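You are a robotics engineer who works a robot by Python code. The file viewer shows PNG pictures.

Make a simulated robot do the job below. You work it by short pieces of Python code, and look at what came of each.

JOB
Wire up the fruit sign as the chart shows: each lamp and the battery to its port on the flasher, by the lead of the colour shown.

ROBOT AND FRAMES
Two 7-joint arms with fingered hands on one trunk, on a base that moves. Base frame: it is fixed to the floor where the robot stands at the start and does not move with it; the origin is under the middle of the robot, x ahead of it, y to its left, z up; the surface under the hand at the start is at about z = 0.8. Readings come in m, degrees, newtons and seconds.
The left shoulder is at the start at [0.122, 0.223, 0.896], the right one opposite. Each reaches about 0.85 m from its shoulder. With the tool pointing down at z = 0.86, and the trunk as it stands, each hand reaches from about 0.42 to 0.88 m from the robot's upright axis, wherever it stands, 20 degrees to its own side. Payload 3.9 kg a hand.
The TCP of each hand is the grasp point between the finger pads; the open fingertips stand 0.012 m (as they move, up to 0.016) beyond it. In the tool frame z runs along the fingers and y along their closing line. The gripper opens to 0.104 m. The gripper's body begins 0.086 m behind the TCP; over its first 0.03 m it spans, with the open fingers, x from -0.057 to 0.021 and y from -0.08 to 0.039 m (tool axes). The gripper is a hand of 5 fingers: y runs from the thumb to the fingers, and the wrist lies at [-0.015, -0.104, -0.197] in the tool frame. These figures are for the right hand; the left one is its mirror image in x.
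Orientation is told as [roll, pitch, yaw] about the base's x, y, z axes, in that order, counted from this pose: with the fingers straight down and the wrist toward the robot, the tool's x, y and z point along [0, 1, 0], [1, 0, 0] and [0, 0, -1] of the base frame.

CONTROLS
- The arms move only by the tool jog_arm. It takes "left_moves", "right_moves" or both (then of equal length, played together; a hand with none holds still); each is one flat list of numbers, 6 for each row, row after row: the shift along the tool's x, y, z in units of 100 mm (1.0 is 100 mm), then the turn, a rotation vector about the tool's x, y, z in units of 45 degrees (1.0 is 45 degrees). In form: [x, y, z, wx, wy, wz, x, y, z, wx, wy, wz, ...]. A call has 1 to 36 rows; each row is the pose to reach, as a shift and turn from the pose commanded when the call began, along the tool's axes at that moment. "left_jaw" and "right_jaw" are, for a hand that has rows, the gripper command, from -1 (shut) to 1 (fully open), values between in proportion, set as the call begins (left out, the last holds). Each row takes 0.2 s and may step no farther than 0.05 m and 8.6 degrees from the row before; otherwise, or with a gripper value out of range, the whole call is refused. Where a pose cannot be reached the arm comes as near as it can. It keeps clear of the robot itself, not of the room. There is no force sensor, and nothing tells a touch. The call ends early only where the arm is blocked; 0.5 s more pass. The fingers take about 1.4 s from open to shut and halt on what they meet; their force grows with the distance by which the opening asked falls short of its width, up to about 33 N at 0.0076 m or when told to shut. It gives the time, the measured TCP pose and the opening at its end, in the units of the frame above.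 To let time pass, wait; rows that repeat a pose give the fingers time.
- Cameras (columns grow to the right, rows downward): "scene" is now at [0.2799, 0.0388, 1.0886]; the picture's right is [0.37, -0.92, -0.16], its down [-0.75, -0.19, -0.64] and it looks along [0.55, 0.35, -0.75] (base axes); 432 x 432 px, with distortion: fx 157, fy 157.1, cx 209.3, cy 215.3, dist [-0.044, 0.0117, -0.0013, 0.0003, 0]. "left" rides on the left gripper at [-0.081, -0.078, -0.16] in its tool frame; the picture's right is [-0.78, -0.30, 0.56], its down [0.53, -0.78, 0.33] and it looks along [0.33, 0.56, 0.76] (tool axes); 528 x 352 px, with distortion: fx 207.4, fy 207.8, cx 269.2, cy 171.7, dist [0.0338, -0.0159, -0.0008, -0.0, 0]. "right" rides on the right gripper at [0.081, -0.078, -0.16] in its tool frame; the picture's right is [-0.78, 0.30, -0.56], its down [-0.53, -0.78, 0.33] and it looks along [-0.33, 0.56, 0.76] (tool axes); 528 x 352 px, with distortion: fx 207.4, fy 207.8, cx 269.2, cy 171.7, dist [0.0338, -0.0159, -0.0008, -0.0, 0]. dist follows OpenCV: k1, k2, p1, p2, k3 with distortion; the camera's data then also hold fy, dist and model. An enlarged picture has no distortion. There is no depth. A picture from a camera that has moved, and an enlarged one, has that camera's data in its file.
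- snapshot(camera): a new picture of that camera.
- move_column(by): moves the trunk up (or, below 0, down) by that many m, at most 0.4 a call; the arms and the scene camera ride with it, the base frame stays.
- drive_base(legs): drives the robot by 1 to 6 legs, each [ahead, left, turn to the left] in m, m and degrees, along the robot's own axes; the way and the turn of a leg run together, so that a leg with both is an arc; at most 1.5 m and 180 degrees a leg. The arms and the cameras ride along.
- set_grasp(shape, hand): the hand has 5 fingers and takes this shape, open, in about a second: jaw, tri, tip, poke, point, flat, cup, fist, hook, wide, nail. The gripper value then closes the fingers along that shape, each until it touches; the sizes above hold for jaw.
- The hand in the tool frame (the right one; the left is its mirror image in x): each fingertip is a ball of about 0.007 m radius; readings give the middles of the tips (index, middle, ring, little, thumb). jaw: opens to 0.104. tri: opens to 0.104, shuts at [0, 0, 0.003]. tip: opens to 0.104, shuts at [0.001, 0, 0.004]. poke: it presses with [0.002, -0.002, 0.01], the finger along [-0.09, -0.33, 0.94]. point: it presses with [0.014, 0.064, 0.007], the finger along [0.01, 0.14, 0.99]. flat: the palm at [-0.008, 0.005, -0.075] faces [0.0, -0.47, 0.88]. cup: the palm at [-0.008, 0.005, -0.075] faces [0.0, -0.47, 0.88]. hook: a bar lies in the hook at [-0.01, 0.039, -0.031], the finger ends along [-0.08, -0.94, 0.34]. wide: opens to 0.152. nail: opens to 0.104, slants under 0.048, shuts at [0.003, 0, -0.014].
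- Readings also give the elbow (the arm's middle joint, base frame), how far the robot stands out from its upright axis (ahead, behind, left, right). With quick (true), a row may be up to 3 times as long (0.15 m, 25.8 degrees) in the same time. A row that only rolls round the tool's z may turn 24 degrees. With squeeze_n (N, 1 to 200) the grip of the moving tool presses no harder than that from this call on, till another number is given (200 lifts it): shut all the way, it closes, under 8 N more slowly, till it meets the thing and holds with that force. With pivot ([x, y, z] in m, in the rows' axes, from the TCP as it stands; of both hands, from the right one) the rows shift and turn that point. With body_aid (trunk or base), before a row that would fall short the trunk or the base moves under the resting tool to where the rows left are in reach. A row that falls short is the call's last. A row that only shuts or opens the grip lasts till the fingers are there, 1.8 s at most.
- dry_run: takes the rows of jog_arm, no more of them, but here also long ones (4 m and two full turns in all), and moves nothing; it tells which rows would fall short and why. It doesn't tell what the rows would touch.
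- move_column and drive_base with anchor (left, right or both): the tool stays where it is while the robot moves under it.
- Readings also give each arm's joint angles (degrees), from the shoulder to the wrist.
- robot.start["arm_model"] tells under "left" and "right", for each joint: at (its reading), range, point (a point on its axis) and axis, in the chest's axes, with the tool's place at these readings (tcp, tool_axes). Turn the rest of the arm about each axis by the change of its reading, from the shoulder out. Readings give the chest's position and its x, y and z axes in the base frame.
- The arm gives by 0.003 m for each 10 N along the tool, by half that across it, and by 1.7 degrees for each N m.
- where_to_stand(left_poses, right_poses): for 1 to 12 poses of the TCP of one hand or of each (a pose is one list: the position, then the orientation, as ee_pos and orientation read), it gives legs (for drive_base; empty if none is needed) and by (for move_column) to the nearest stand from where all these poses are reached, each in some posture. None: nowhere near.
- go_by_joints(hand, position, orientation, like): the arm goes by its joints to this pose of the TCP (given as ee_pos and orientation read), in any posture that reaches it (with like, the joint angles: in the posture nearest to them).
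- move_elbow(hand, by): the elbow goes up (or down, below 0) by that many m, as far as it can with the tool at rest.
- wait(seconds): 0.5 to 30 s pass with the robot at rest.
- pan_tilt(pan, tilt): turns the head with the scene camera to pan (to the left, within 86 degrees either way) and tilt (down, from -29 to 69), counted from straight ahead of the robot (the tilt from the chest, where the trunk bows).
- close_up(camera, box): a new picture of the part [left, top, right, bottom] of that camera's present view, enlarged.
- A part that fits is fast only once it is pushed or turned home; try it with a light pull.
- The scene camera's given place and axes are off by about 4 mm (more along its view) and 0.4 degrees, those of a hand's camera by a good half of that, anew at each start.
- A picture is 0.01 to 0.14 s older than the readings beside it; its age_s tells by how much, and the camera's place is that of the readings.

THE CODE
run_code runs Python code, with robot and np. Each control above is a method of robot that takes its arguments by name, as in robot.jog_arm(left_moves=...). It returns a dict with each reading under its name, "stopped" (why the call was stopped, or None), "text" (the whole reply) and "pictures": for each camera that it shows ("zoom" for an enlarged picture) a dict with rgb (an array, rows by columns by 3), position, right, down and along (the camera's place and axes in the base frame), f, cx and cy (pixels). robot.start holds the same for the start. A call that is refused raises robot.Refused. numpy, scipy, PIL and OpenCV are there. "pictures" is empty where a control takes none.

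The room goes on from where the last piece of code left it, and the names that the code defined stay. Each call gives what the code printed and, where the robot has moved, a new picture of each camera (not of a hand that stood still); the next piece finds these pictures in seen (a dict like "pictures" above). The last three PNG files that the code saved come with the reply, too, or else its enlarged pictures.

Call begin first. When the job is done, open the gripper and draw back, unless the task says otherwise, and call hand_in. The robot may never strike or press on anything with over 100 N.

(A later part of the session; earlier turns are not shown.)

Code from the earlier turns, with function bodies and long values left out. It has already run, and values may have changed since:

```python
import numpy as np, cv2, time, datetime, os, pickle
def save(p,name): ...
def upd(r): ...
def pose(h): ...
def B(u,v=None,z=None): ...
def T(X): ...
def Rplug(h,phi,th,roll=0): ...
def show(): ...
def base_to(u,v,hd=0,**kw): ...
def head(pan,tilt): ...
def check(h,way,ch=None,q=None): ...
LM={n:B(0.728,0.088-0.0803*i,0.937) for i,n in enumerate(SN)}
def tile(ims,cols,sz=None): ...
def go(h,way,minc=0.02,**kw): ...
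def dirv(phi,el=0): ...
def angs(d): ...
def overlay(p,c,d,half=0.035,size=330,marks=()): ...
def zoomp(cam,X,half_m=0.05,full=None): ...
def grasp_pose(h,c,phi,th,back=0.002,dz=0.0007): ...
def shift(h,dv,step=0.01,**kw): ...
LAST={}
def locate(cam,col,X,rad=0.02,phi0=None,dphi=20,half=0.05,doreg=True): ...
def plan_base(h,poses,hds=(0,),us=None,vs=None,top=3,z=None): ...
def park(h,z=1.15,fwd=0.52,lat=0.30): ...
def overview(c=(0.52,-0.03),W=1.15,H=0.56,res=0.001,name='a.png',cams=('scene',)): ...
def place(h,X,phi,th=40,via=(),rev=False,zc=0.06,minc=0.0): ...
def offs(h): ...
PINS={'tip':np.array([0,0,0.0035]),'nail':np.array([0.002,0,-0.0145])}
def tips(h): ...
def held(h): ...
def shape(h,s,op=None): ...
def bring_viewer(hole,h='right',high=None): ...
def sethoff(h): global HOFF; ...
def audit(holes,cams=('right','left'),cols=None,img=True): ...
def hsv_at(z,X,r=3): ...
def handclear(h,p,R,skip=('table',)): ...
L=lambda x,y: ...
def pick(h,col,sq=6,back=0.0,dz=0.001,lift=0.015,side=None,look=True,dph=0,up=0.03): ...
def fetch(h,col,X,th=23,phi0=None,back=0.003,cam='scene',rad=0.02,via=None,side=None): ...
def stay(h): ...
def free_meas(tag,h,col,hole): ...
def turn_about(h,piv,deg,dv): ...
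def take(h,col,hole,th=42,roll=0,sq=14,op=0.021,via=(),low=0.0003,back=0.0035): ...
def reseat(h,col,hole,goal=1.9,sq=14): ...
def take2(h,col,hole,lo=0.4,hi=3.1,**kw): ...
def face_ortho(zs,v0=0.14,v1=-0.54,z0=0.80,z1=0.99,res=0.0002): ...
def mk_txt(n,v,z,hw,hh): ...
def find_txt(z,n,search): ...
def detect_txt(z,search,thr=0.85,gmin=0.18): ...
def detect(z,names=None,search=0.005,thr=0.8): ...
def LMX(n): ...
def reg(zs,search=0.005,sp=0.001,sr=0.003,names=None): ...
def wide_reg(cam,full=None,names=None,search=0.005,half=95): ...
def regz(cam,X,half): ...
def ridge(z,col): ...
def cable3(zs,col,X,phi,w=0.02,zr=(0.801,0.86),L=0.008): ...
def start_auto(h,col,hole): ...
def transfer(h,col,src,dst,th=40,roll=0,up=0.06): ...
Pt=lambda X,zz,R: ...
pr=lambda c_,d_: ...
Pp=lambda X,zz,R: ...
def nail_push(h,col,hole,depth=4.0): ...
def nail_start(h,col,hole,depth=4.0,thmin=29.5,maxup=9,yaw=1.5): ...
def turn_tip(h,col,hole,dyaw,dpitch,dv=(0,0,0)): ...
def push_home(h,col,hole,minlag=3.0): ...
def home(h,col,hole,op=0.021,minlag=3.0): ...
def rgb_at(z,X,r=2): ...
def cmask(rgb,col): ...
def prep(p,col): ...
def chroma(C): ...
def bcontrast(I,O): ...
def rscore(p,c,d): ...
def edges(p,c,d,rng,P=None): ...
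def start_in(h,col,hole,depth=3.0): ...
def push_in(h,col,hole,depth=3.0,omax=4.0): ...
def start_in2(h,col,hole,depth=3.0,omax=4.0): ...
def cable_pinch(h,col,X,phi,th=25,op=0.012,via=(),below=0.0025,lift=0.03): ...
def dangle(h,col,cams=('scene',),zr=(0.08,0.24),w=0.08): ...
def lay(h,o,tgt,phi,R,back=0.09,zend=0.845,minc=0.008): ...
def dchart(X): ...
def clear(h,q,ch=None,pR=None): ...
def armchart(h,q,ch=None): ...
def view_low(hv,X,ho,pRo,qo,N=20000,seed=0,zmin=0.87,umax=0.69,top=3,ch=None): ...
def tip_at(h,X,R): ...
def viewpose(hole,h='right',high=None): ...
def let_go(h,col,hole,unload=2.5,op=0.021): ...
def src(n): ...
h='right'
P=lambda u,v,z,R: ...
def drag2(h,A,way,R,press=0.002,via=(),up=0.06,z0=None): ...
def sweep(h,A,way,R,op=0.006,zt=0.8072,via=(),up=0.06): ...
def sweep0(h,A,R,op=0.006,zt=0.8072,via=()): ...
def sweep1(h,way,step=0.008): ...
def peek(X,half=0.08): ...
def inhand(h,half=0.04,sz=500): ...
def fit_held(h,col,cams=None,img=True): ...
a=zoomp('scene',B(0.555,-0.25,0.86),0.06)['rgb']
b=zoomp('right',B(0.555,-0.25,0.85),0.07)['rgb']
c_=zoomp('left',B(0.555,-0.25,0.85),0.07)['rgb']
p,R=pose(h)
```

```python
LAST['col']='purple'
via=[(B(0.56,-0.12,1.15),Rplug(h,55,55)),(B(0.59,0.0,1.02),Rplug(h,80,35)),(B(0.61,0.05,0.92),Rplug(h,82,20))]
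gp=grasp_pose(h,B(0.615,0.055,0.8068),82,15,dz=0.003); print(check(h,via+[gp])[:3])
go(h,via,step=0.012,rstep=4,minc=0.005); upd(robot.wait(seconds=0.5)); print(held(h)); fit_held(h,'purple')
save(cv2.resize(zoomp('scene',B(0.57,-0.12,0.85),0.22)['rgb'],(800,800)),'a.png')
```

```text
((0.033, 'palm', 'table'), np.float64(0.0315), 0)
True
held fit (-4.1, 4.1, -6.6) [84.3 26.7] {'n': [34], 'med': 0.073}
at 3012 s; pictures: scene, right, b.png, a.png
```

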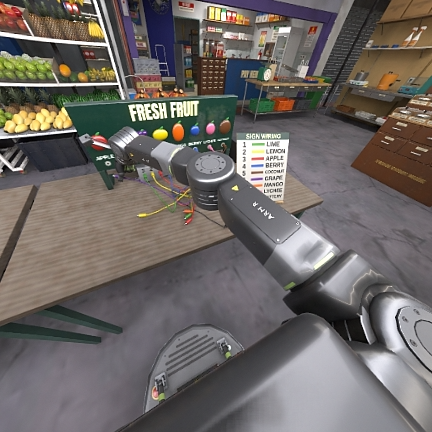

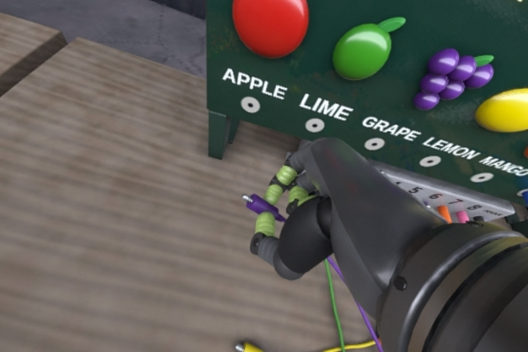

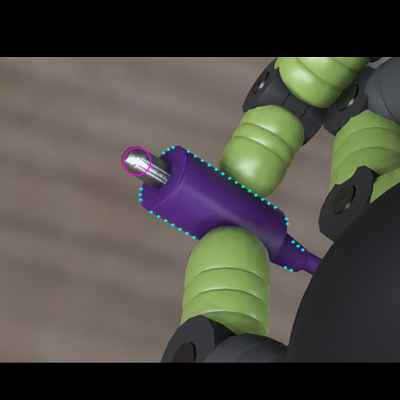

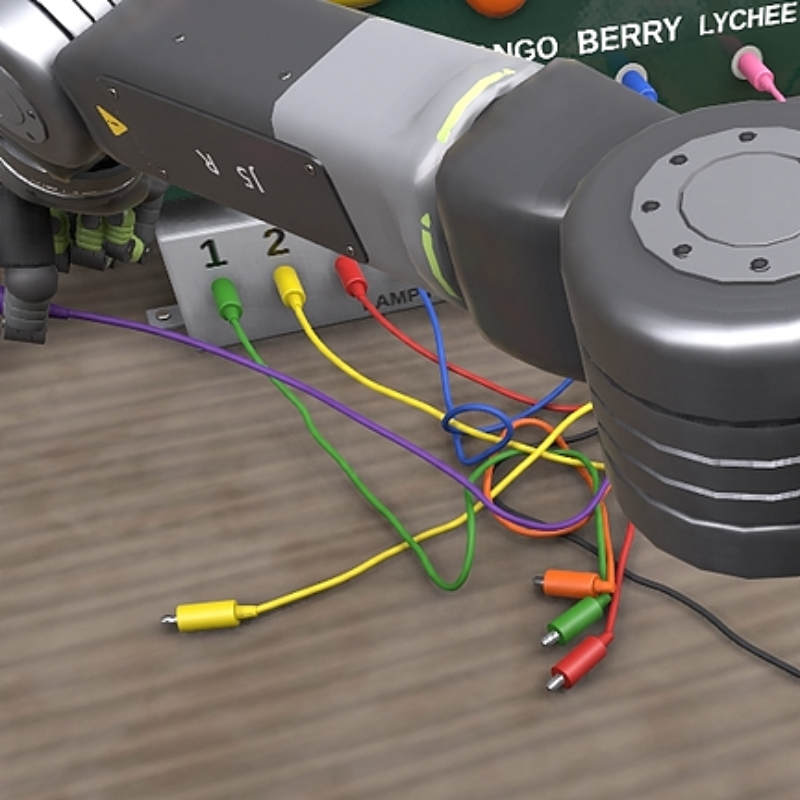

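```python
base_to(-0.04,0.0,0,anchor='right'); print(held(h))
c,d=place(h,B(0.615,0.055,0),82,th=15); show()
```

```text
True
locate right purple [0.6142 0.0557] 62.6 {'n': [50], 'med': 0.099, 'sc': [0.8], 'blob': 1, 'reg': 13}
left T [0.4734 0.3008 1.1763] o [-40.5, 0.2, 67.8] open 0.0286 q [121.6, 67.6, -75.5, 112.0, 74.2, -85.8, 101.3] elb [0.1269 0.5185 1.1596]
right T [0.5892 0.0422 0.8518] o [14.8, 0.1, 14.9] open 0.0286 q [102.9, 9.5, -110.4, 75.6, -117.6, 53.5, -85.3] elb [ 0.329  -0.2602  1.1248]
base T [-0.0422  0.0013] -0.05000000000000071 chest [-0.0341  0.0015  1.0984] trav [-0.215, 0.176] t 3023.7
at 3024 s; pictures: scene, right, left, a.png
```

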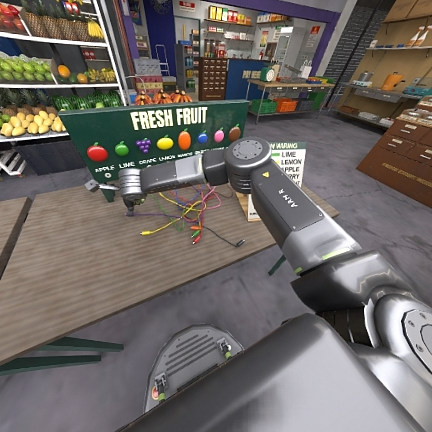

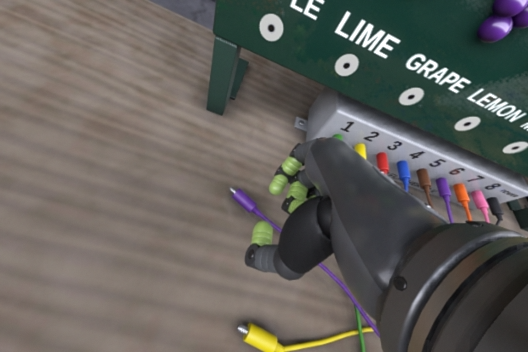

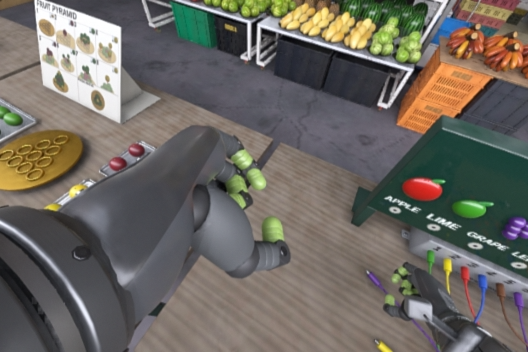

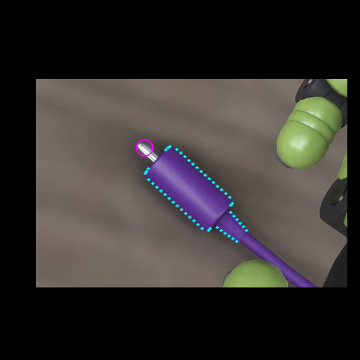

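```python
p,R=pose(h); go(h,[(p+B(-0.02,0,0.12),R),(B(0.58,-0.22,1.03),Rplug(h,10,35))],minc=0.005); upd(robot.wait(seconds=0.5))
r_=audit(['p1','p2','p3','p4','p5','p6','p7','p8','p9','berry','lychee'],cams=('right','scene'))
```

```text
audit p1 green depth 8.66 v -0.2 z 1.0 ang -0.1 1.9 {'n': [50, 38], 'med': 0.062}
audit p2 yellow depth 8.49 v -0.0 z 1.0 ang 0.3 1.4 {'n': [50, 38], 'med': 0.133}
audit p3 red depth 8.42 v 0.2 z 0.9 ang 1.5 2.7 {'n': [48, 38], 'med': 0.082}
audit p4 blue depth 8.59 v 0.2 z 1.2 ang 0.2 1.3 {'n': [48, 38], 'med': 0.125}
audit p5 brown depth 8.71 v 0.1 z 0.5 ang 0.4 0.1 {'n': [47, 38], 'med': 0.101}
audit p6 purple depth 5.90 v 0.5 z 1.2 ang 2.2 2.3 {'n': [46, 40], 'med': 0.097}
audit p7 orange depth 8.57 v 0.5 z 0.9 ang 0.3 0.7 {'n': [46, 38], 'med': 0.101}
audit p8 pink depth 8.00 v 1.4 z 2.7 ang 1.7 1.9 {'n': [46, 39], 'med': 0.246}
audit p9 black depth 8.93 v 0.5 z 0.4 ang 0.2 -0.0 {'n': [46, 31], 'med': 0.069}
audit berry blue depth 8.19 v 0.6 z 0.5 ang -0.9 -1.8 {'n': [44, 0], 'med': 0.096}
audit lychee pink depth 8.23 v 1.3 z 1.5 ang 0.1 2.4 {'n': [45, 40], 'med': 0.225}
at 3029 s; pictures: scene, right, a.png
```

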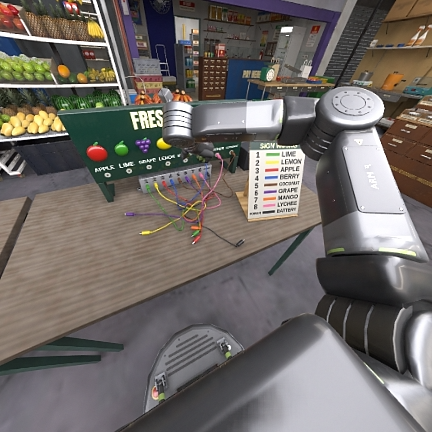

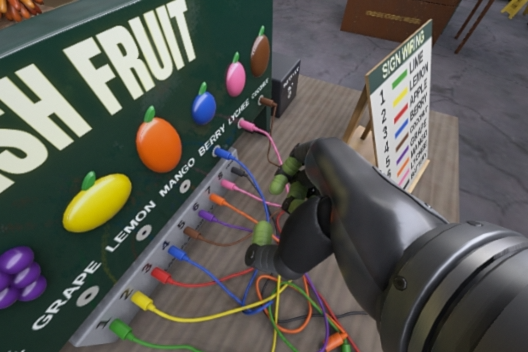

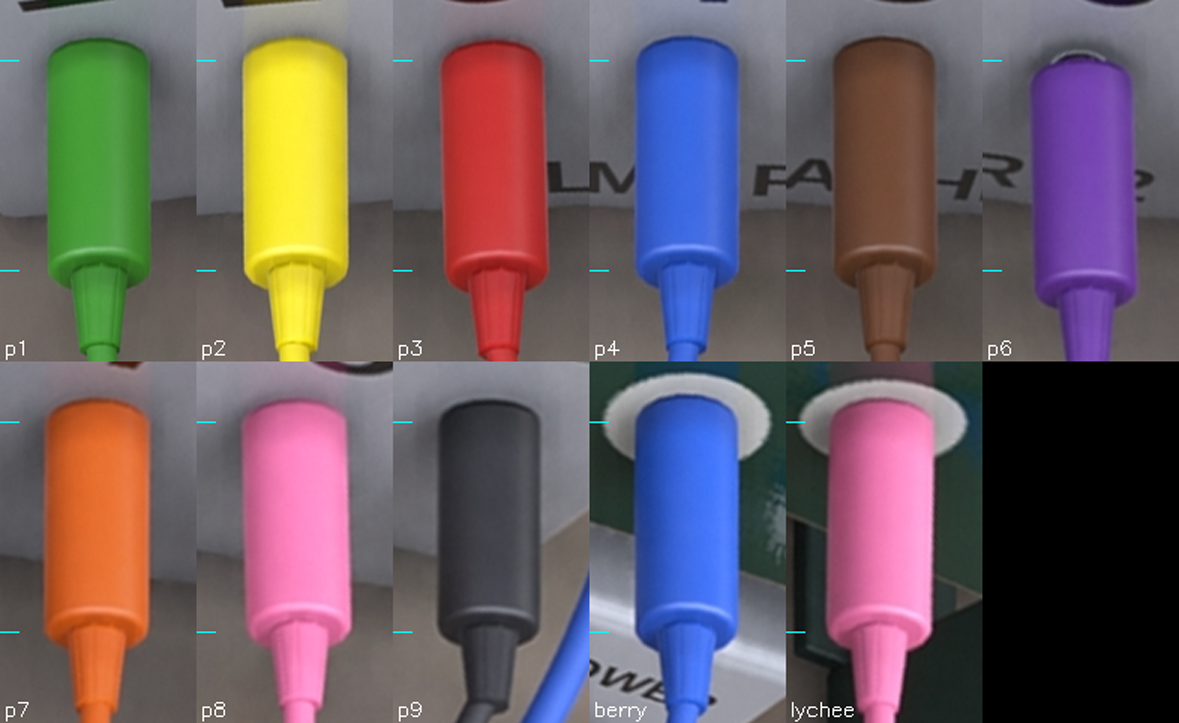

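```python
park('right',z=1.2,lat=0.33)
ps=overview(c=(0.51,-0.14),W=0.66,H=0.48,res=0.0006)
z1=zoomp('scene',B(0.52,-0.16,0.82),0.14); save(cv2.resize(z1['rgb'],(1000,1000),interpolation=cv2.INTER_CUBIC),'b.png')
```

```text
at 3032 s; pictures: scene, right, a.png, b.png
```

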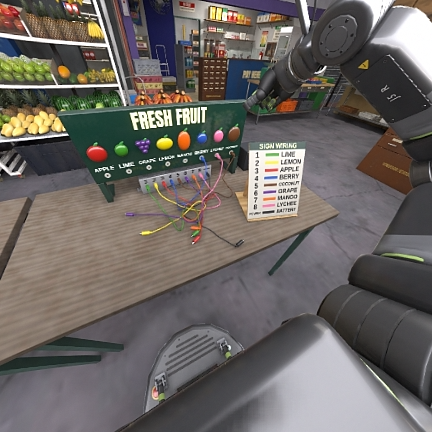

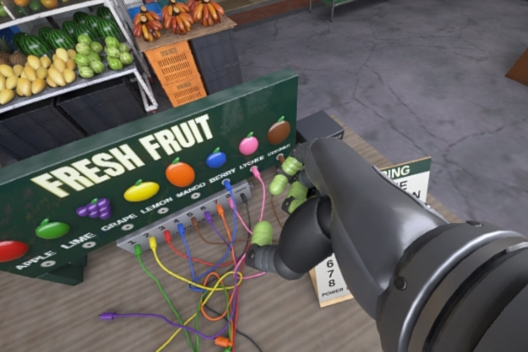

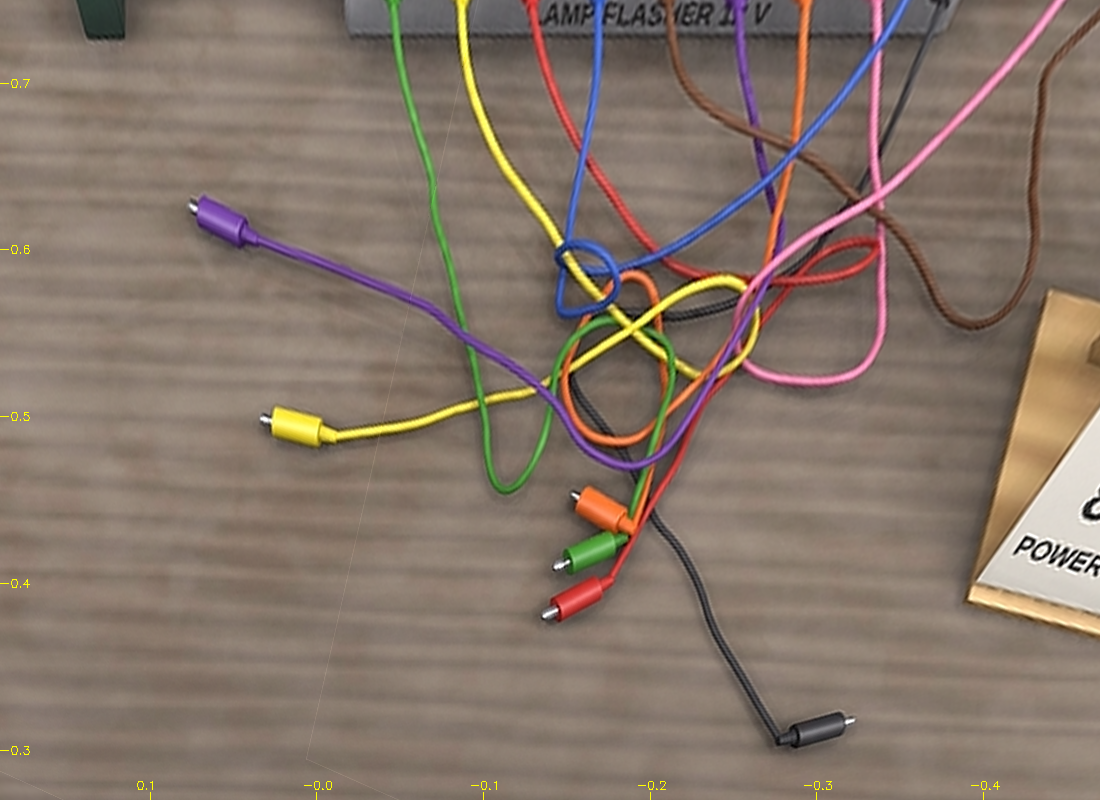

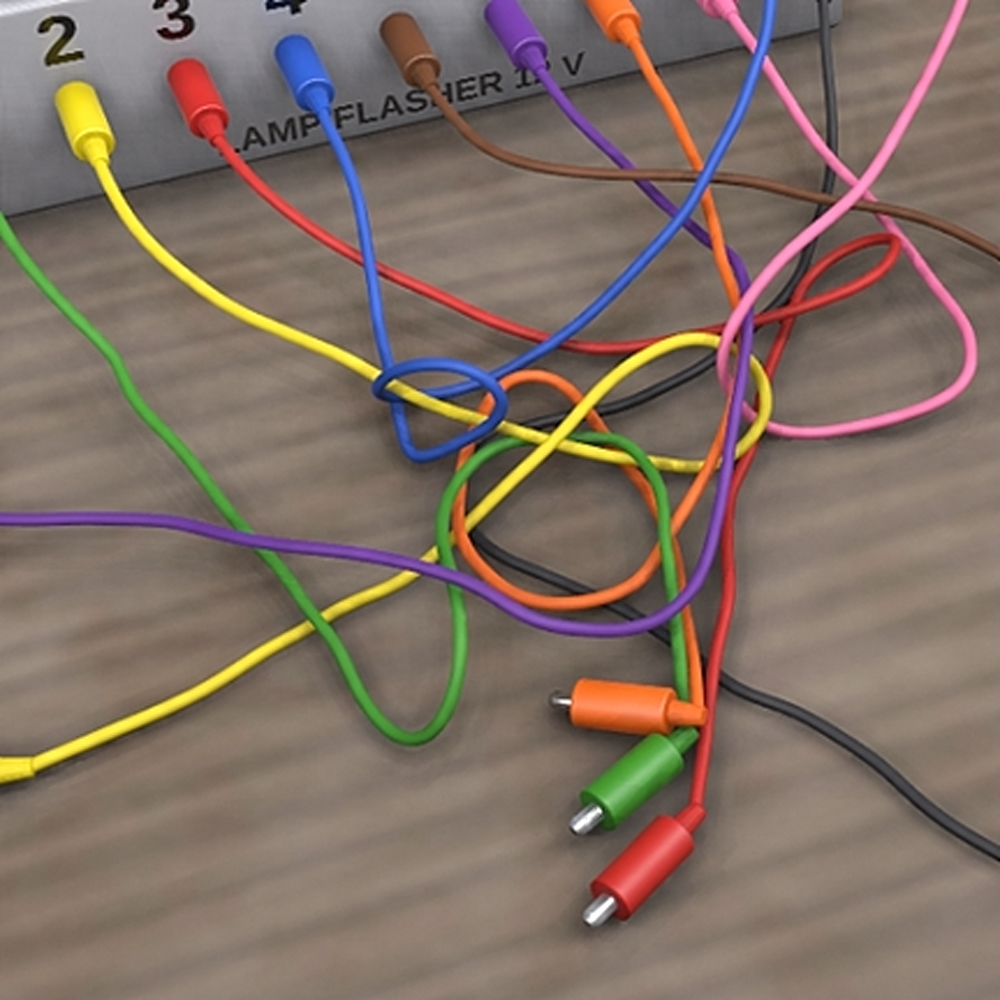

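```python
base_to(-0.02,0.13,0); print(T(LM['p6']),[T(x[0]) for x in [viewpose('p6'),viewpose('p3')]])
sethoff(h); shape(h,'tip',0.021)
R=Rplug(h,0,42,0)
go(h,[(B(0.56,-0.22,1.03),R),(LM['p6']+B(-0.045,0.012,0.085),R)],minc=0.005); bring_viewer('p6',h); upd(robot.wait(seconds=0.5))
save(tile([zoomp('right',LM['p6']+B(-0.04,0,0.02),0.08)['rgb'],zoomp('left',LM['p6']+B(-0.04,0,0.02),0.08)['rgb']],2),'a.png')
```

```text
[ 0.7311 -0.2353  0.8452] [array([0.645 , 0.0197, 0.9552]), array([0.645 , 0.1338, 0.9551])]
at 3046 s; pictures: scene, right, left, a.png
```

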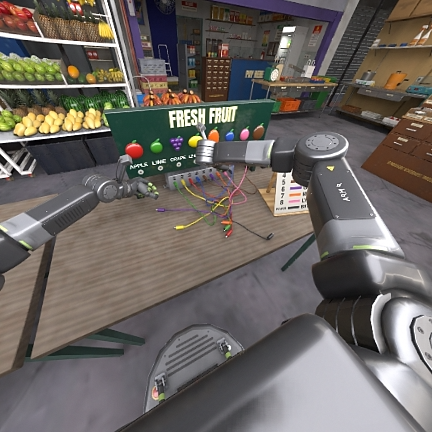

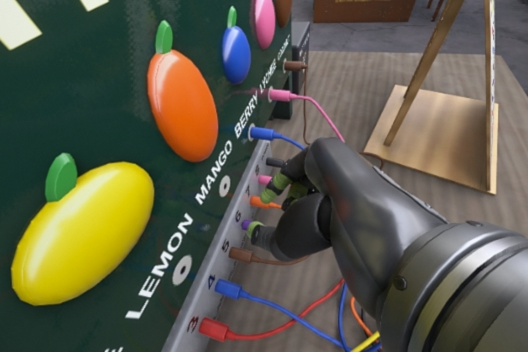

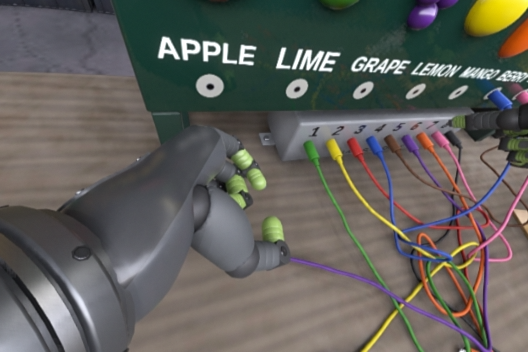

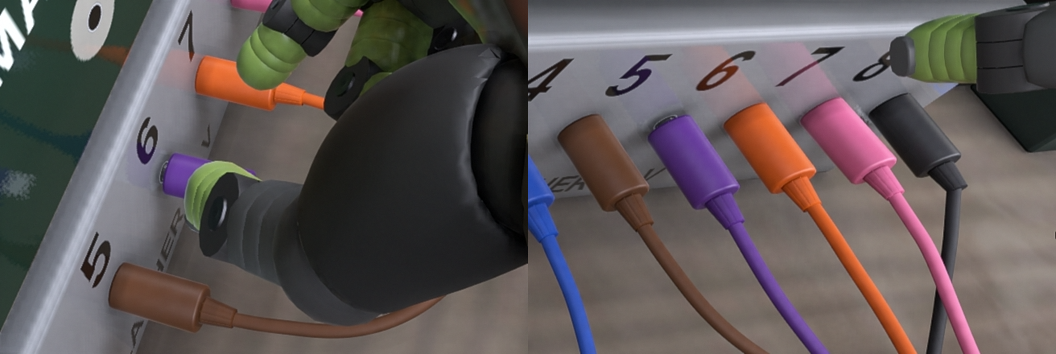

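```python
o=take2(h,'purple','p6',lo=-0.3,hi=2.4,low=0.0005); print(o,tips(h))
print(home(h,'purple','p6',minlag=4.5))
```

```text
seat p6 purple tip [6.3 0.  0.2] ang 2.4 2.4 {'n': [47, 50], 'med': 0.113, 'sc': [0.74, 0.79]}
regrasp err [0.9507 0.2238 0.4631] 11
held tip [6.2 0.7 0.8] ang 8.7 2.7 hold (1.2, 3.4, 39.3) n [30, 13] med 0.10 reg [9, 21] op 7.5
(1.2, 3.4, 39.3) [  5.2  11.2   3.8   1.6 -11.2   2.7]
push 2.0 tip [6.3 0.6 0.6] ang 7.5 0.8 hold (1.4, 3.2, 41.0) n [30, 12] med 0.11 reg [9, 21] op 6.9
push 2.0 tip [7.8 0.5 0.4] ang 3.5 -0.7 hold (1.9, 3.6, 42.4) n [30, 12] med 0.12 reg [11, 21] op 6.9
push 2.0 tip [8.6 0.4 0.6] ang 2.0 0.5 hold (1.7, 3.5, 41.1) n [27, 12] med 0.10 reg [11, 21] op 6.2
push 1.5 tip [8.8 0.3 0.6] ang 1.8 1.5 hold (1.5, 3.1, 40.0) n [28, 12] med 0.09 reg [11, 21] op 6.8
lag 4.9
seat p6 purple tip [8.7 0.3 0.5] ang 0.8 1.2 {'n': [47, 37], 'med': 0.081, 'sc': [0.75, 0.58]}
SEATED p6 purple
True
at 3063 s; pictures: scene, right, a.png
```

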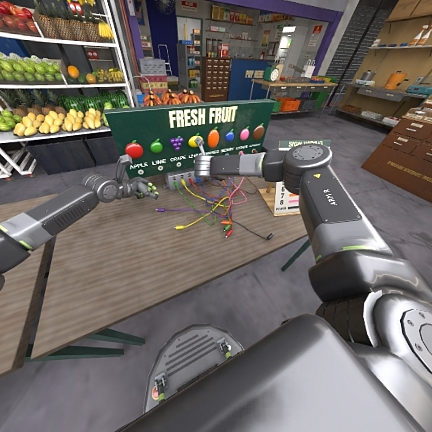

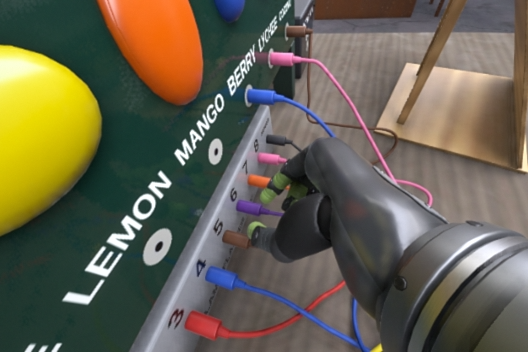

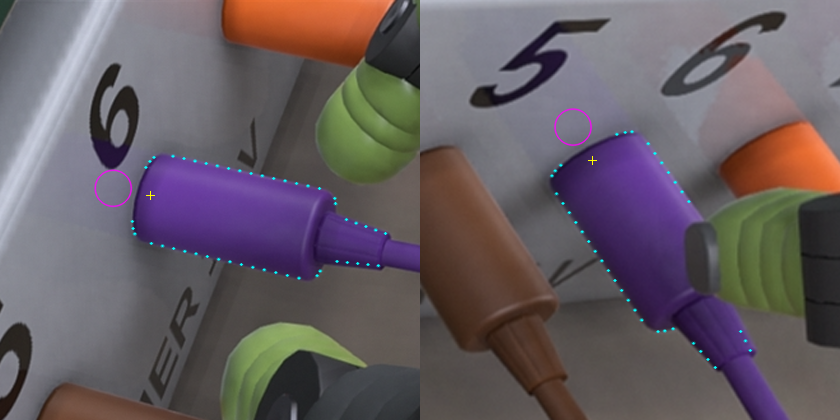

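```python
p,R=pose(h); go(h,[(p+B(-0.01,0.0,0.04),R)],minc=0.003)
r_=audit(['p2','p3','p4','p5','p6','p7','p8'],img=False)
bring_viewer('p3',h); go(h,[(LM['p3']+B(-0.05,0.012,0.075),R)],minc=0.003)
o=take2(h,'red','p3',lo=-0.3,hi=2.4,low=0.0005); print(o,tips(h))
print(home(h,'red','p3',minlag=3.5))
```

```text
audit p2 yellow depth 7.88 v 0.3 z 0.7 ang -2.3 -2.3 {'n': [0, 44], 'med': 0.076}
audit p3 red depth 8.55 v 0.1 z 0.6 ang 1.0 1.8 {'n': [48, 47], 'med': 0.078}
audit p4 blue depth 8.83 v 0.2 z 0.4 ang -0.3 -0.1 {'n': [48, 48], 'med': 0.063}
audit p5 brown depth 8.77 v 0.3 z 0.5 ang -0.2 0.6 {'n': [35, 48], 'med': 0.053}
audit p6 purple depth 8.74 v 0.6 z 0.6 ang 0.6 -0.1 {'n': [35, 48], 'med': 0.074}
audit p7 orange depth 8.72 v 0.4 z 0.6 ang -0.1 0.5 {'n': [25, 48], 'med': 0.072}
audit p8 pink depth 8.51 v 0.7 z 0.2 ang 0.7 -3.0 {'n': [34, 42], 'med': 0.184}
seat p3 red tip [8.5 0.  0.3] ang 1.3 1.7 {'n': [46, 50], 'med': 0.074, 'sc': [0.71, 0.78]}
regrasp err [-0.3109  0.6086 -1.0569] 12
regrasp err [ 0.3095  0.082  -0.4085]
held tip [8.3 0.5 0.8] ang 2.2 2.7 hold (1.4, 2.9, 39.0) n [29, 13] med 0.06 reg [12, 22] op 9.4
(1.4, 2.9, 39.0) [  0.9   9.4   4.1  -0.4 -12.8   3.2]
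push 1.5 tip [8.4 0.4 0.7] ang 1.8 1.8 hold (1.2, 2.6, 40.0) n [29, 13] med 0.06 reg [12, 22] op 9.2
push 1.5 tip [8.4 0.4 0.5] ang 1.9 1.3 hold (1.2, 2.2, 40.4) n [29, 13] med 0.08 reg [12, 22] op 9.2
push 1.5 tip [8.5 0.4 0.4] ang 2.5 0.2 hold (1.0, 1.8, 41.4) n [28, 13] med 0.07 reg [12, 22] op 9.3
push 1.5 tip [8.6 0.5 0.7] ang 2.2 1.5 hold (0.9, 1.2, 40.0) n [28, 12] med 0.07 reg [12, 22] op 9.2
push 1.5 tip [8.7 0.5 0.8] ang 1.5 2.3 hold (0.7, 1.0, 39.2) n [27, 12] med 0.06 reg [12, 22] op 8.2
lag 7.1
seat p3 red tip [8.8 0.  0.3] ang 0.3 0.7 {'n': [47, 40], 'med': 0.067, 'sc': [0.74, 0.63]}
SEATED p3 red
True
at 3085 s; pictures: scene, right, left, a.png
```

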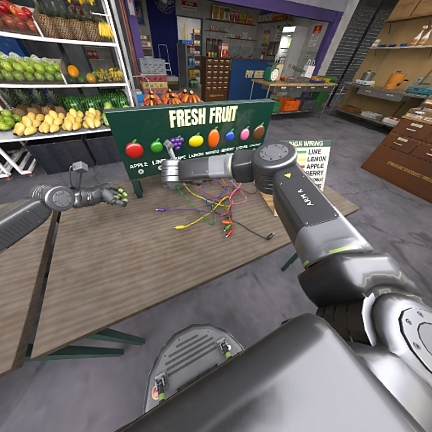

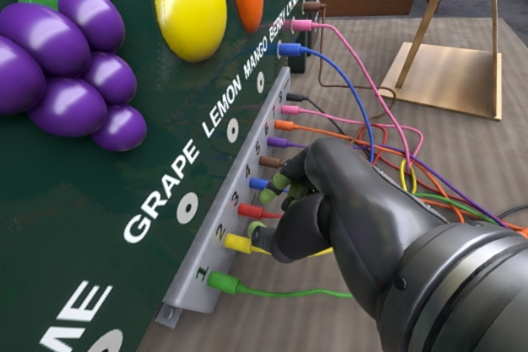

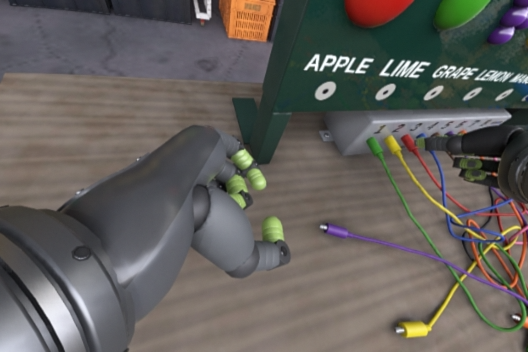

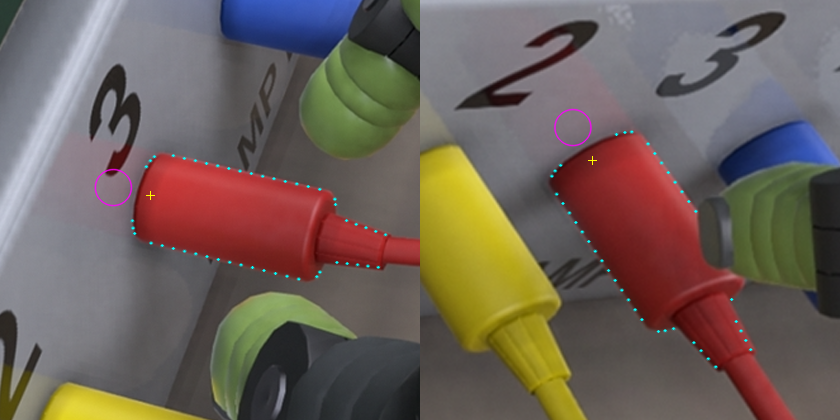

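```python
p,R=pose(h); go(h,[(p+B(-0.02,0.0,0.06),R),(B(0.56,-0.15,1.08),Rplug(h,30,35))],minc=0.003); park('left',z=1.18)
head(-25,45)
PLG={}
for col,X,ph in [('red',(0.39,-0.155),118),('green',(0.42,-0.162),112),('orange',(0.443,-0.168),60)]:
    c,d,z,inf=locate('scene',col,B(*X,0.807),0.015,ph,doreg=True); PLG[col]=(c,angs(d)[0])
save(overlay(z,c,d,0.06,600),'a.png')
c,ph=PLG['red']
b=plan_base(h,[grasp_pose(h,c,ph,23),(c+B(0,0,0.12),Rplug(h,ph,23)),grasp_pose(h,B(0.32,-0.16,0.807),125,23)],us=[-0.34,-0.28,-0.22,-0.16],vs=[-0.1,0.0,0.13])
```

```text
locate scene red [ 0.3893 -0.1549] 117.6 {'n': [43], 'med': 0.137, 'sc': [0.65], 'blob': 1, 'reg': 20}
locate scene green [ 0.4167 -0.1629] 113.6 {'n': [43], 'med': 0.218, 'sc': [0.64], 'blob': 1, 'reg': 20}
locate scene orange [ 0.4425 -0.1711] 60.8 {'n': [41], 'med': 0.275, 'sc': [0.61], 'blob': 1, 'reg': 20}
  base (np.float64(2.24), (-0.16, -0.1, 0.0), 22, (0.116, 'fore', 'chart'), array([  94.,   36., -108.,   89.,  -88.,   29., -149.]))
  base (np.float64(1.52), (-0.22, -0.1, 0.0), 6, (0.116, 'fore', 'chart'), array([  87.,   30.,  -95.,   71.,  -80.,   37., -166.]))
at 3093 s; pictures: scene, right, left, a.png
```

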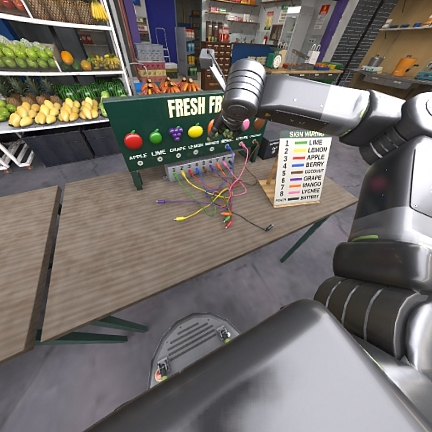

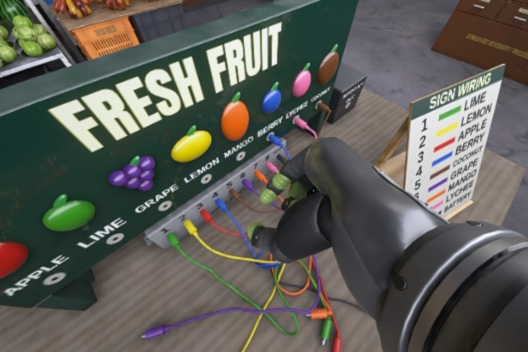

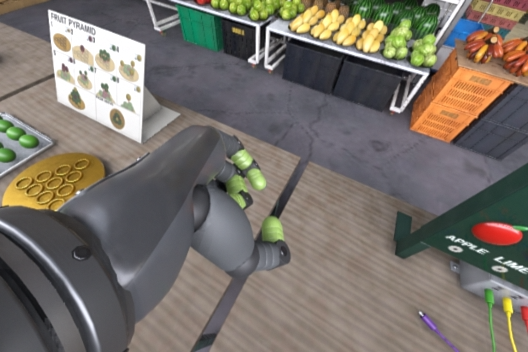

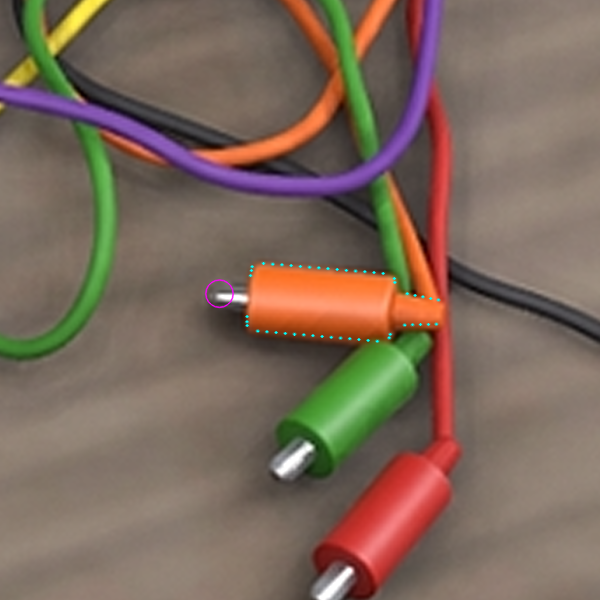

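```python
c,ph=PLG['orange']; R=Rplug(h,20,10)
Rm=Rplug(h,0,28); pm=LM['mango']-dirv(0)*0.02-Rm@PINS['nail']
b=plan_base(h,[(B(0.429,-0.15,0.81),R),(B(0.398,-0.158,0.81),R),grasp_pose(h,c,ph,23),(pm,Rm)],us=[-0.14,-0.11,-0.08,-0.05],vs=[0.0,0.06,0.12])
```

```text
base (np.float64(1.92), (-0.016, 0.129, -0.2), 16, (0.053, 'fore', 'lamps'), array([ 103.,   49., -117.,  122., -127.,   95.,  -29.]))
  base (np.float64(1.19), (-0.05, 0.12, 0.0), 3, (0.053, 'fore', 'lamps'), array([ 103.,   45., -117.,  115., -125.,   93.,  -32.]))
  base (np.float64(1.17), (-0.05, 0.06, 0.0), 3, (0.053, 'fore', 'lamps'), array([ 105.,   34., -119.,  112., -119.,   94.,  -24.]))
at 3093 s; pictures: none, as the robot has not moved
```

```python
b=plan_base(h,[(B(0.429,-0.15,0.81),R),(B(0.398,-0.158,0.81),R),grasp_pose(h,c,ph,23)],us=[-0.2,-0.16,-0.12],vs=[0.0,0.06,0.13])
go(h,[(B(0.52,-0.15,1.10),Rplug(h,30,30))],minc=0.003)
base_to(*b)
sweep0(h,B(0.430,-0.146,0.803),R,op=0.0,zt=0.8085,via=[(B(0.43,-0.15,0.98),R)])
sweep1(h,[(0.412,-0.149),(0.397,-0.160)],step=0.004); shift(h,[0,0,0.05],0.012)
go(h,[(B(0.42,-0.2,0.92),Rplug(h,55,23))],minc=0.005); upd(robot.wait(seconds=0.5))
save(tile([zoomp('right',B(0.42,-0.17,0.81),0.07)['rgb'],zoomp('scene',B(0.42,-0.17,0.81),0.07)['rgb']],2),'a.png')
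```

```text
base (np.float64(2.35), (-0.12, 0.13, 0.0), 25, (0.133, 'fore', 'plate'), array([ 101.,   41., -114.,   99., -124.,   87.,  -42.]))
  base (np.float64(2.34), (-0.12, 0.06, 0.0), 22, (0.134, 'fore', 'plate'), array([ 102.,   30., -116.,   96., -119.,   89.,  -35.]))
  base (np.float64(2.33), (-0.16, 0.13, 0.0), 28, (0.133, 'fore', 'plate'), array([ 100.,   37., -113.,   88., -123.,   84.,  -47.]))
tcp corr [-1.5237 -1.8855 -0.8774]
at 3110 s; pictures: scene, right, left, b.png, a.png
```

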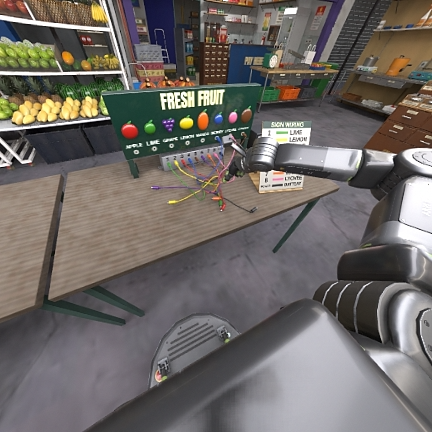

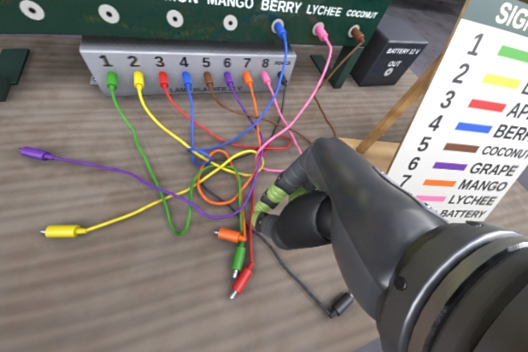

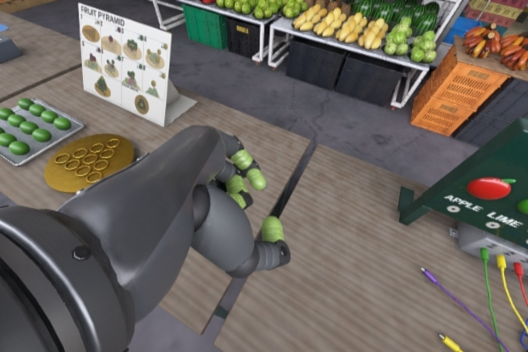

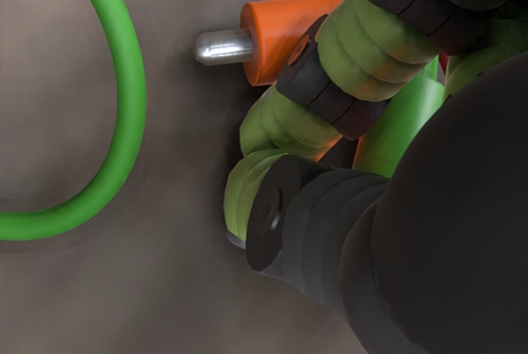

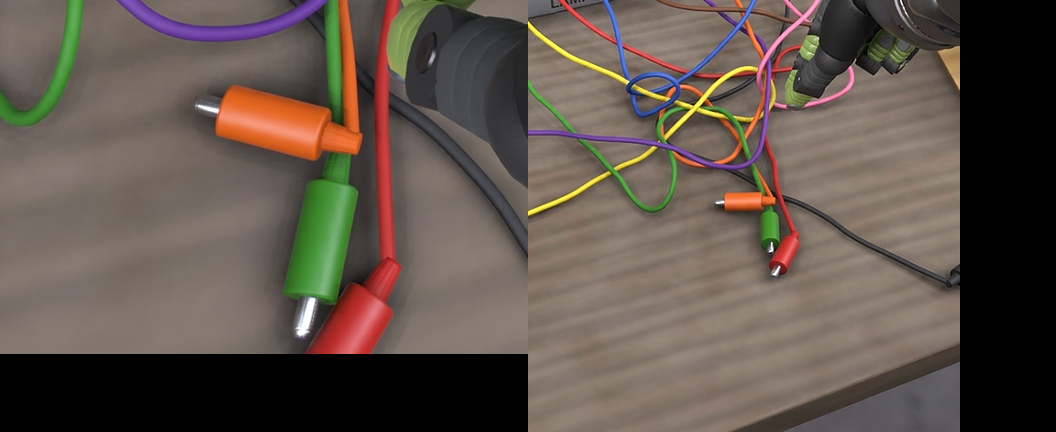

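```python
ok=fetch(h,'orange',PLG['orange'][0],th=23,phi0=62,back=0.0032,rad=0.012,via=[]); print(ok,offs(h))
```

```text
locate scene orange [ 0.4358 -0.1766] 68.3 {'n': [39], 'med': 0.124, 'sc': [0.61], 'blob': 0, 'reg': 0}
locate right orange [ 0.4349 -0.1758] 62.1 {'n': [41], 'med': 0.135, 'sc': [0.63], 'blob': 1, 'reg': 0}
locate right orange [ 0.4337 -0.1748] 61.6 {'n': [36], 'med': 0.207, 'sc': [0.53], 'blob': 1, 'reg': 0}
picked 0.0121 [  2.8  13.4 -14.4   3.1  -9.2 -15.9]
held True [  3.1  13.5 -13.7   3.1  -9.2 -15.9]
True (-2.2, 2.3, 23.0)
at 3125 s; pictures: scene, right, a.png
```

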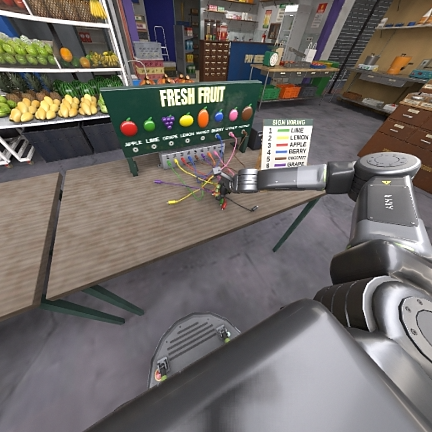

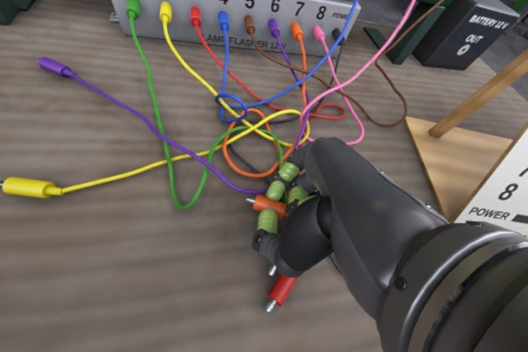

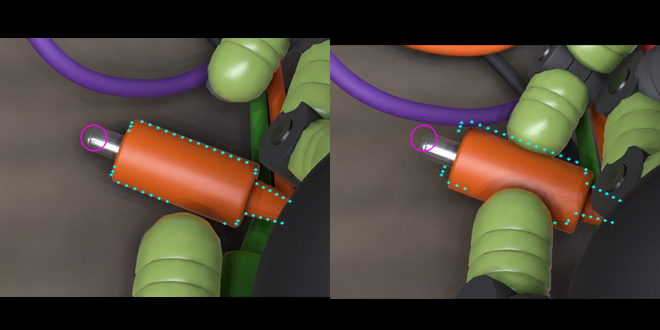

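```python
fit_held(h,'orange',img=False)
W=[(B(0.425,-0.165,0.86),Rplug(h,85,25)),(B(0.39,-0.125,0.86),Rplug(h,115,25)),(B(0.365,-0.09,0.86),Rplug(h,120,25))]
print(check(h,W)[:3]); show()
```

```text
held fit (-2.0, 0.2, 30.4) [60.3 -7.2] {'n': [30], 'med': 0.068}
((0.072, 'palm', 'table'), np.float64(0.0365), 0)
left T [0.4001 0.4253 1.1841] o [-40.0, 0.1, 67.6] open 0.0286 q [121.2, 65.9, -74.9, 110.1, 73.7, -86.6, 100.7] elb [0.0606 0.6435 1.1628]
right T [ 0.4361 -0.1744  0.812 ] o [23.4, -0.3, -5.3] open 0.0113 q [104.3, 63.2, -119.8, 106.5, -137.4, 42.2, -74.1] elb [ 0.082  -0.3811  1.1055]
base T [-0.1209  0.1316] -0.5500000000000007 chest [-0.1168  0.1311  1.0982] trav [-0.218, 0.173] t 3124.8
at 3125 s; pictures: 6855_zoom.png
```

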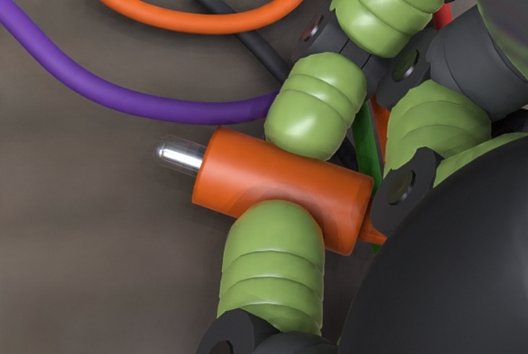

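```python
for pe in (100,90,80):
    W=[(B(0.425,-0.165,0.85),Rplug(h,70,25)),(B(0.39,-0.125,0.85),Rplug(h,pe-5,25)),(B(0.365,-0.085,0.85),Rplug(h,pe,25))]; ck=check(h,W+[grasp_pose(h,B(0.365,-0.085,0.807),pe,25)]); print(pe,ck[:3])
    if ck[1]<0.002 and ck[2]>5: break
go(h,W[:2],step=0.006,minc=0.005); upd(robot.wait(seconds=0.5)); print(held(h)); fit_held(h,'orange',img=False)
save(tile([zoomp('right',B(0.50,-0.17,0.81),0.12)['rgb'],zoomp('scene',B(0.5,-0.17,0.81),0.14)['rgb']],2),'a.png')
```

```text
100 ((0.035, 'palm', 'table'), np.float64(0.0), 29)
True
held fit (-2.6, 0.7, 29.2) [94.2 -4.5] {'n': [32], 'med': 0.06}
at 3129 s; pictures: scene, right, a.png
```

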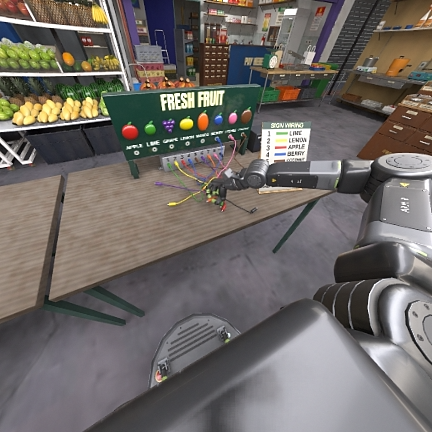

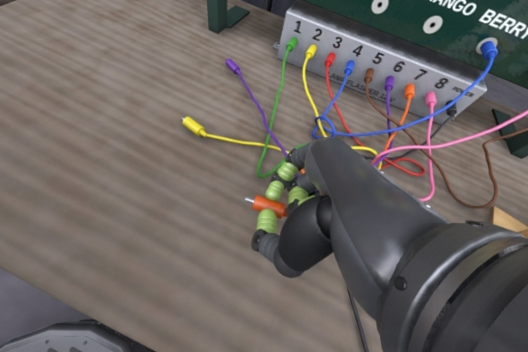

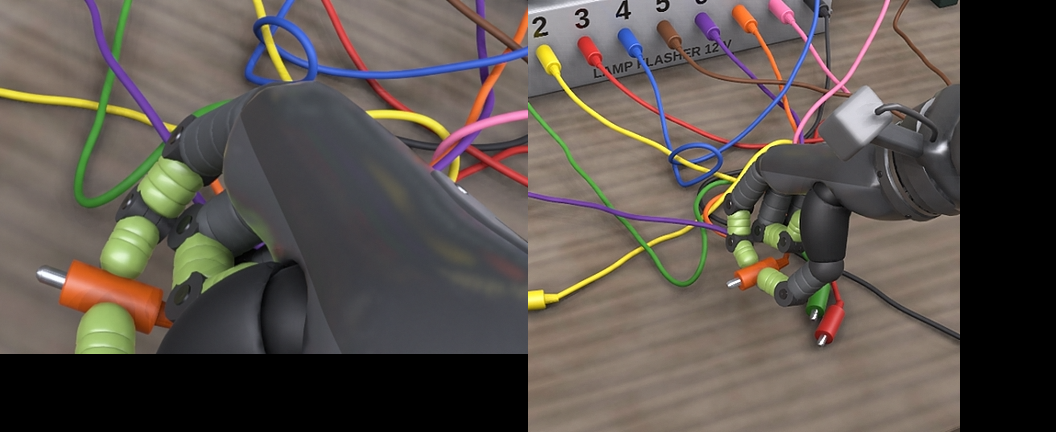

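```python
LAST['col']='orange'
go(h,[W[2]],step=0.006,minc=0.005); print(held(h))
c,d=place(h,B(0.365,-0.085,0),100,th=29,zc=0.035)
go(h,[(B(0.38,-0.2,1.0),Rplug(h,70,25))],minc=0.005); upd(robot.wait(seconds=0.5))
save(cv2.resize(zoomp('right',B(0.48,-0.17,0.81),0.14)['rgb'],None,fx=2,fy=2),'a.png')
```

```text
True
locate right orange [ 0.3722 -0.0841] 102.7 {'n': [48], 'med': 0.056, 'sc': [0.76], 'blob': 1, 'reg': 9}
at 3143 s; pictures: scene, right, a.png
```

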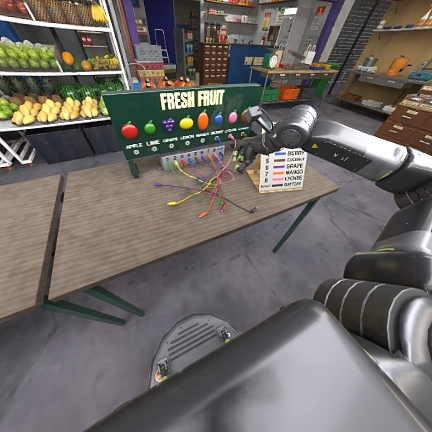

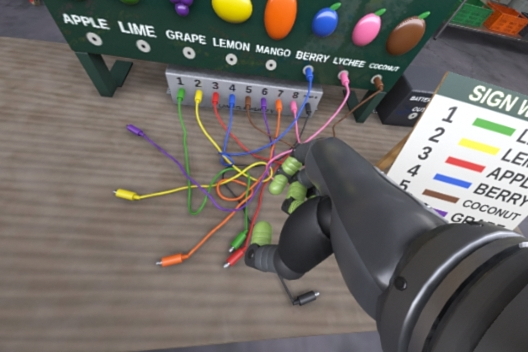

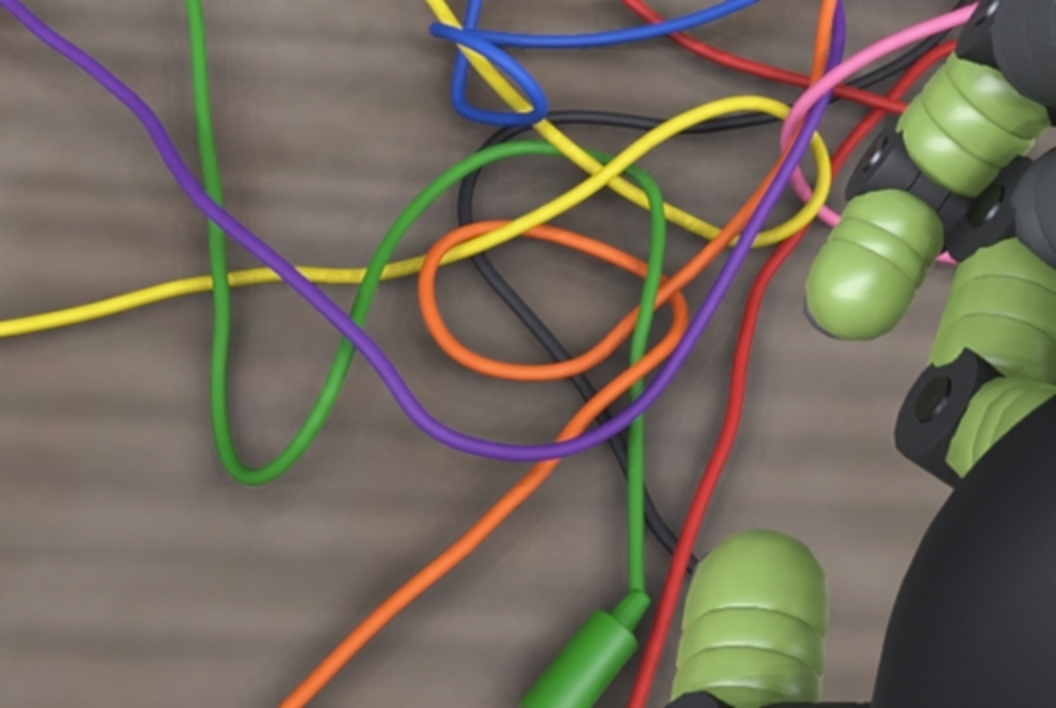

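```python
ok=fetch(h,'orange',B(0.372,-0.084,0.807),th=23,phi0=103,back=0.0048,rad=0.012,via=[(B(0.37,-0.11,0.93),Rplug(h,100,23))]); print(ok,offs(h)); assert ok
go(h,[(B(0.39,-0.11,0.87),Rplug(h,85,25)),(B(0.46,-0.19,0.93),Rplug(h,40,28)),(B(0.54,-0.23,0.96),Rplug(h,5,30))],step=0.01,rstep=4,minc=0.005); upd(robot.wait(seconds=0.5))
print(held(h)); fit_held(h,'orange',img=False)
save(cv2.resize(zoomp('scene',B(0.52,-0.18,0.86),0.17)['rgb'],(800,800)),'b.png')
```

```text
locate scene orange [ 0.3719 -0.0838] 101.4 {'n': [44], 'med': 0.251, 'sc': [0.67], 'blob': 1, 'reg': 0}
locate right orange [ 0.372  -0.0845] 102.6 {'n': [50], 'med': 0.054, 'sc': [0.8], 'blob': 1, 'reg': 7}
locate right orange [ 0.3716 -0.0839] 102.7 {'n': [50], 'med': 0.102, 'sc': [0.8], 'blob': 1, 'reg': 4}
picked 0.0074 [  3.6   9.6 -13.1   2.6 -13.3 -14.7]
held True [  3.6   9.6 -13.1   2.6 -13.3 -14.7]
True (-2.2, 3.9, 23.0)
True
held fit (-0.7, 3.5, 27.3) [6.8 2.7] {'n': [34], 'med': 0.065}
at 3160 s; pictures: scene, right, a.png, b.png
```

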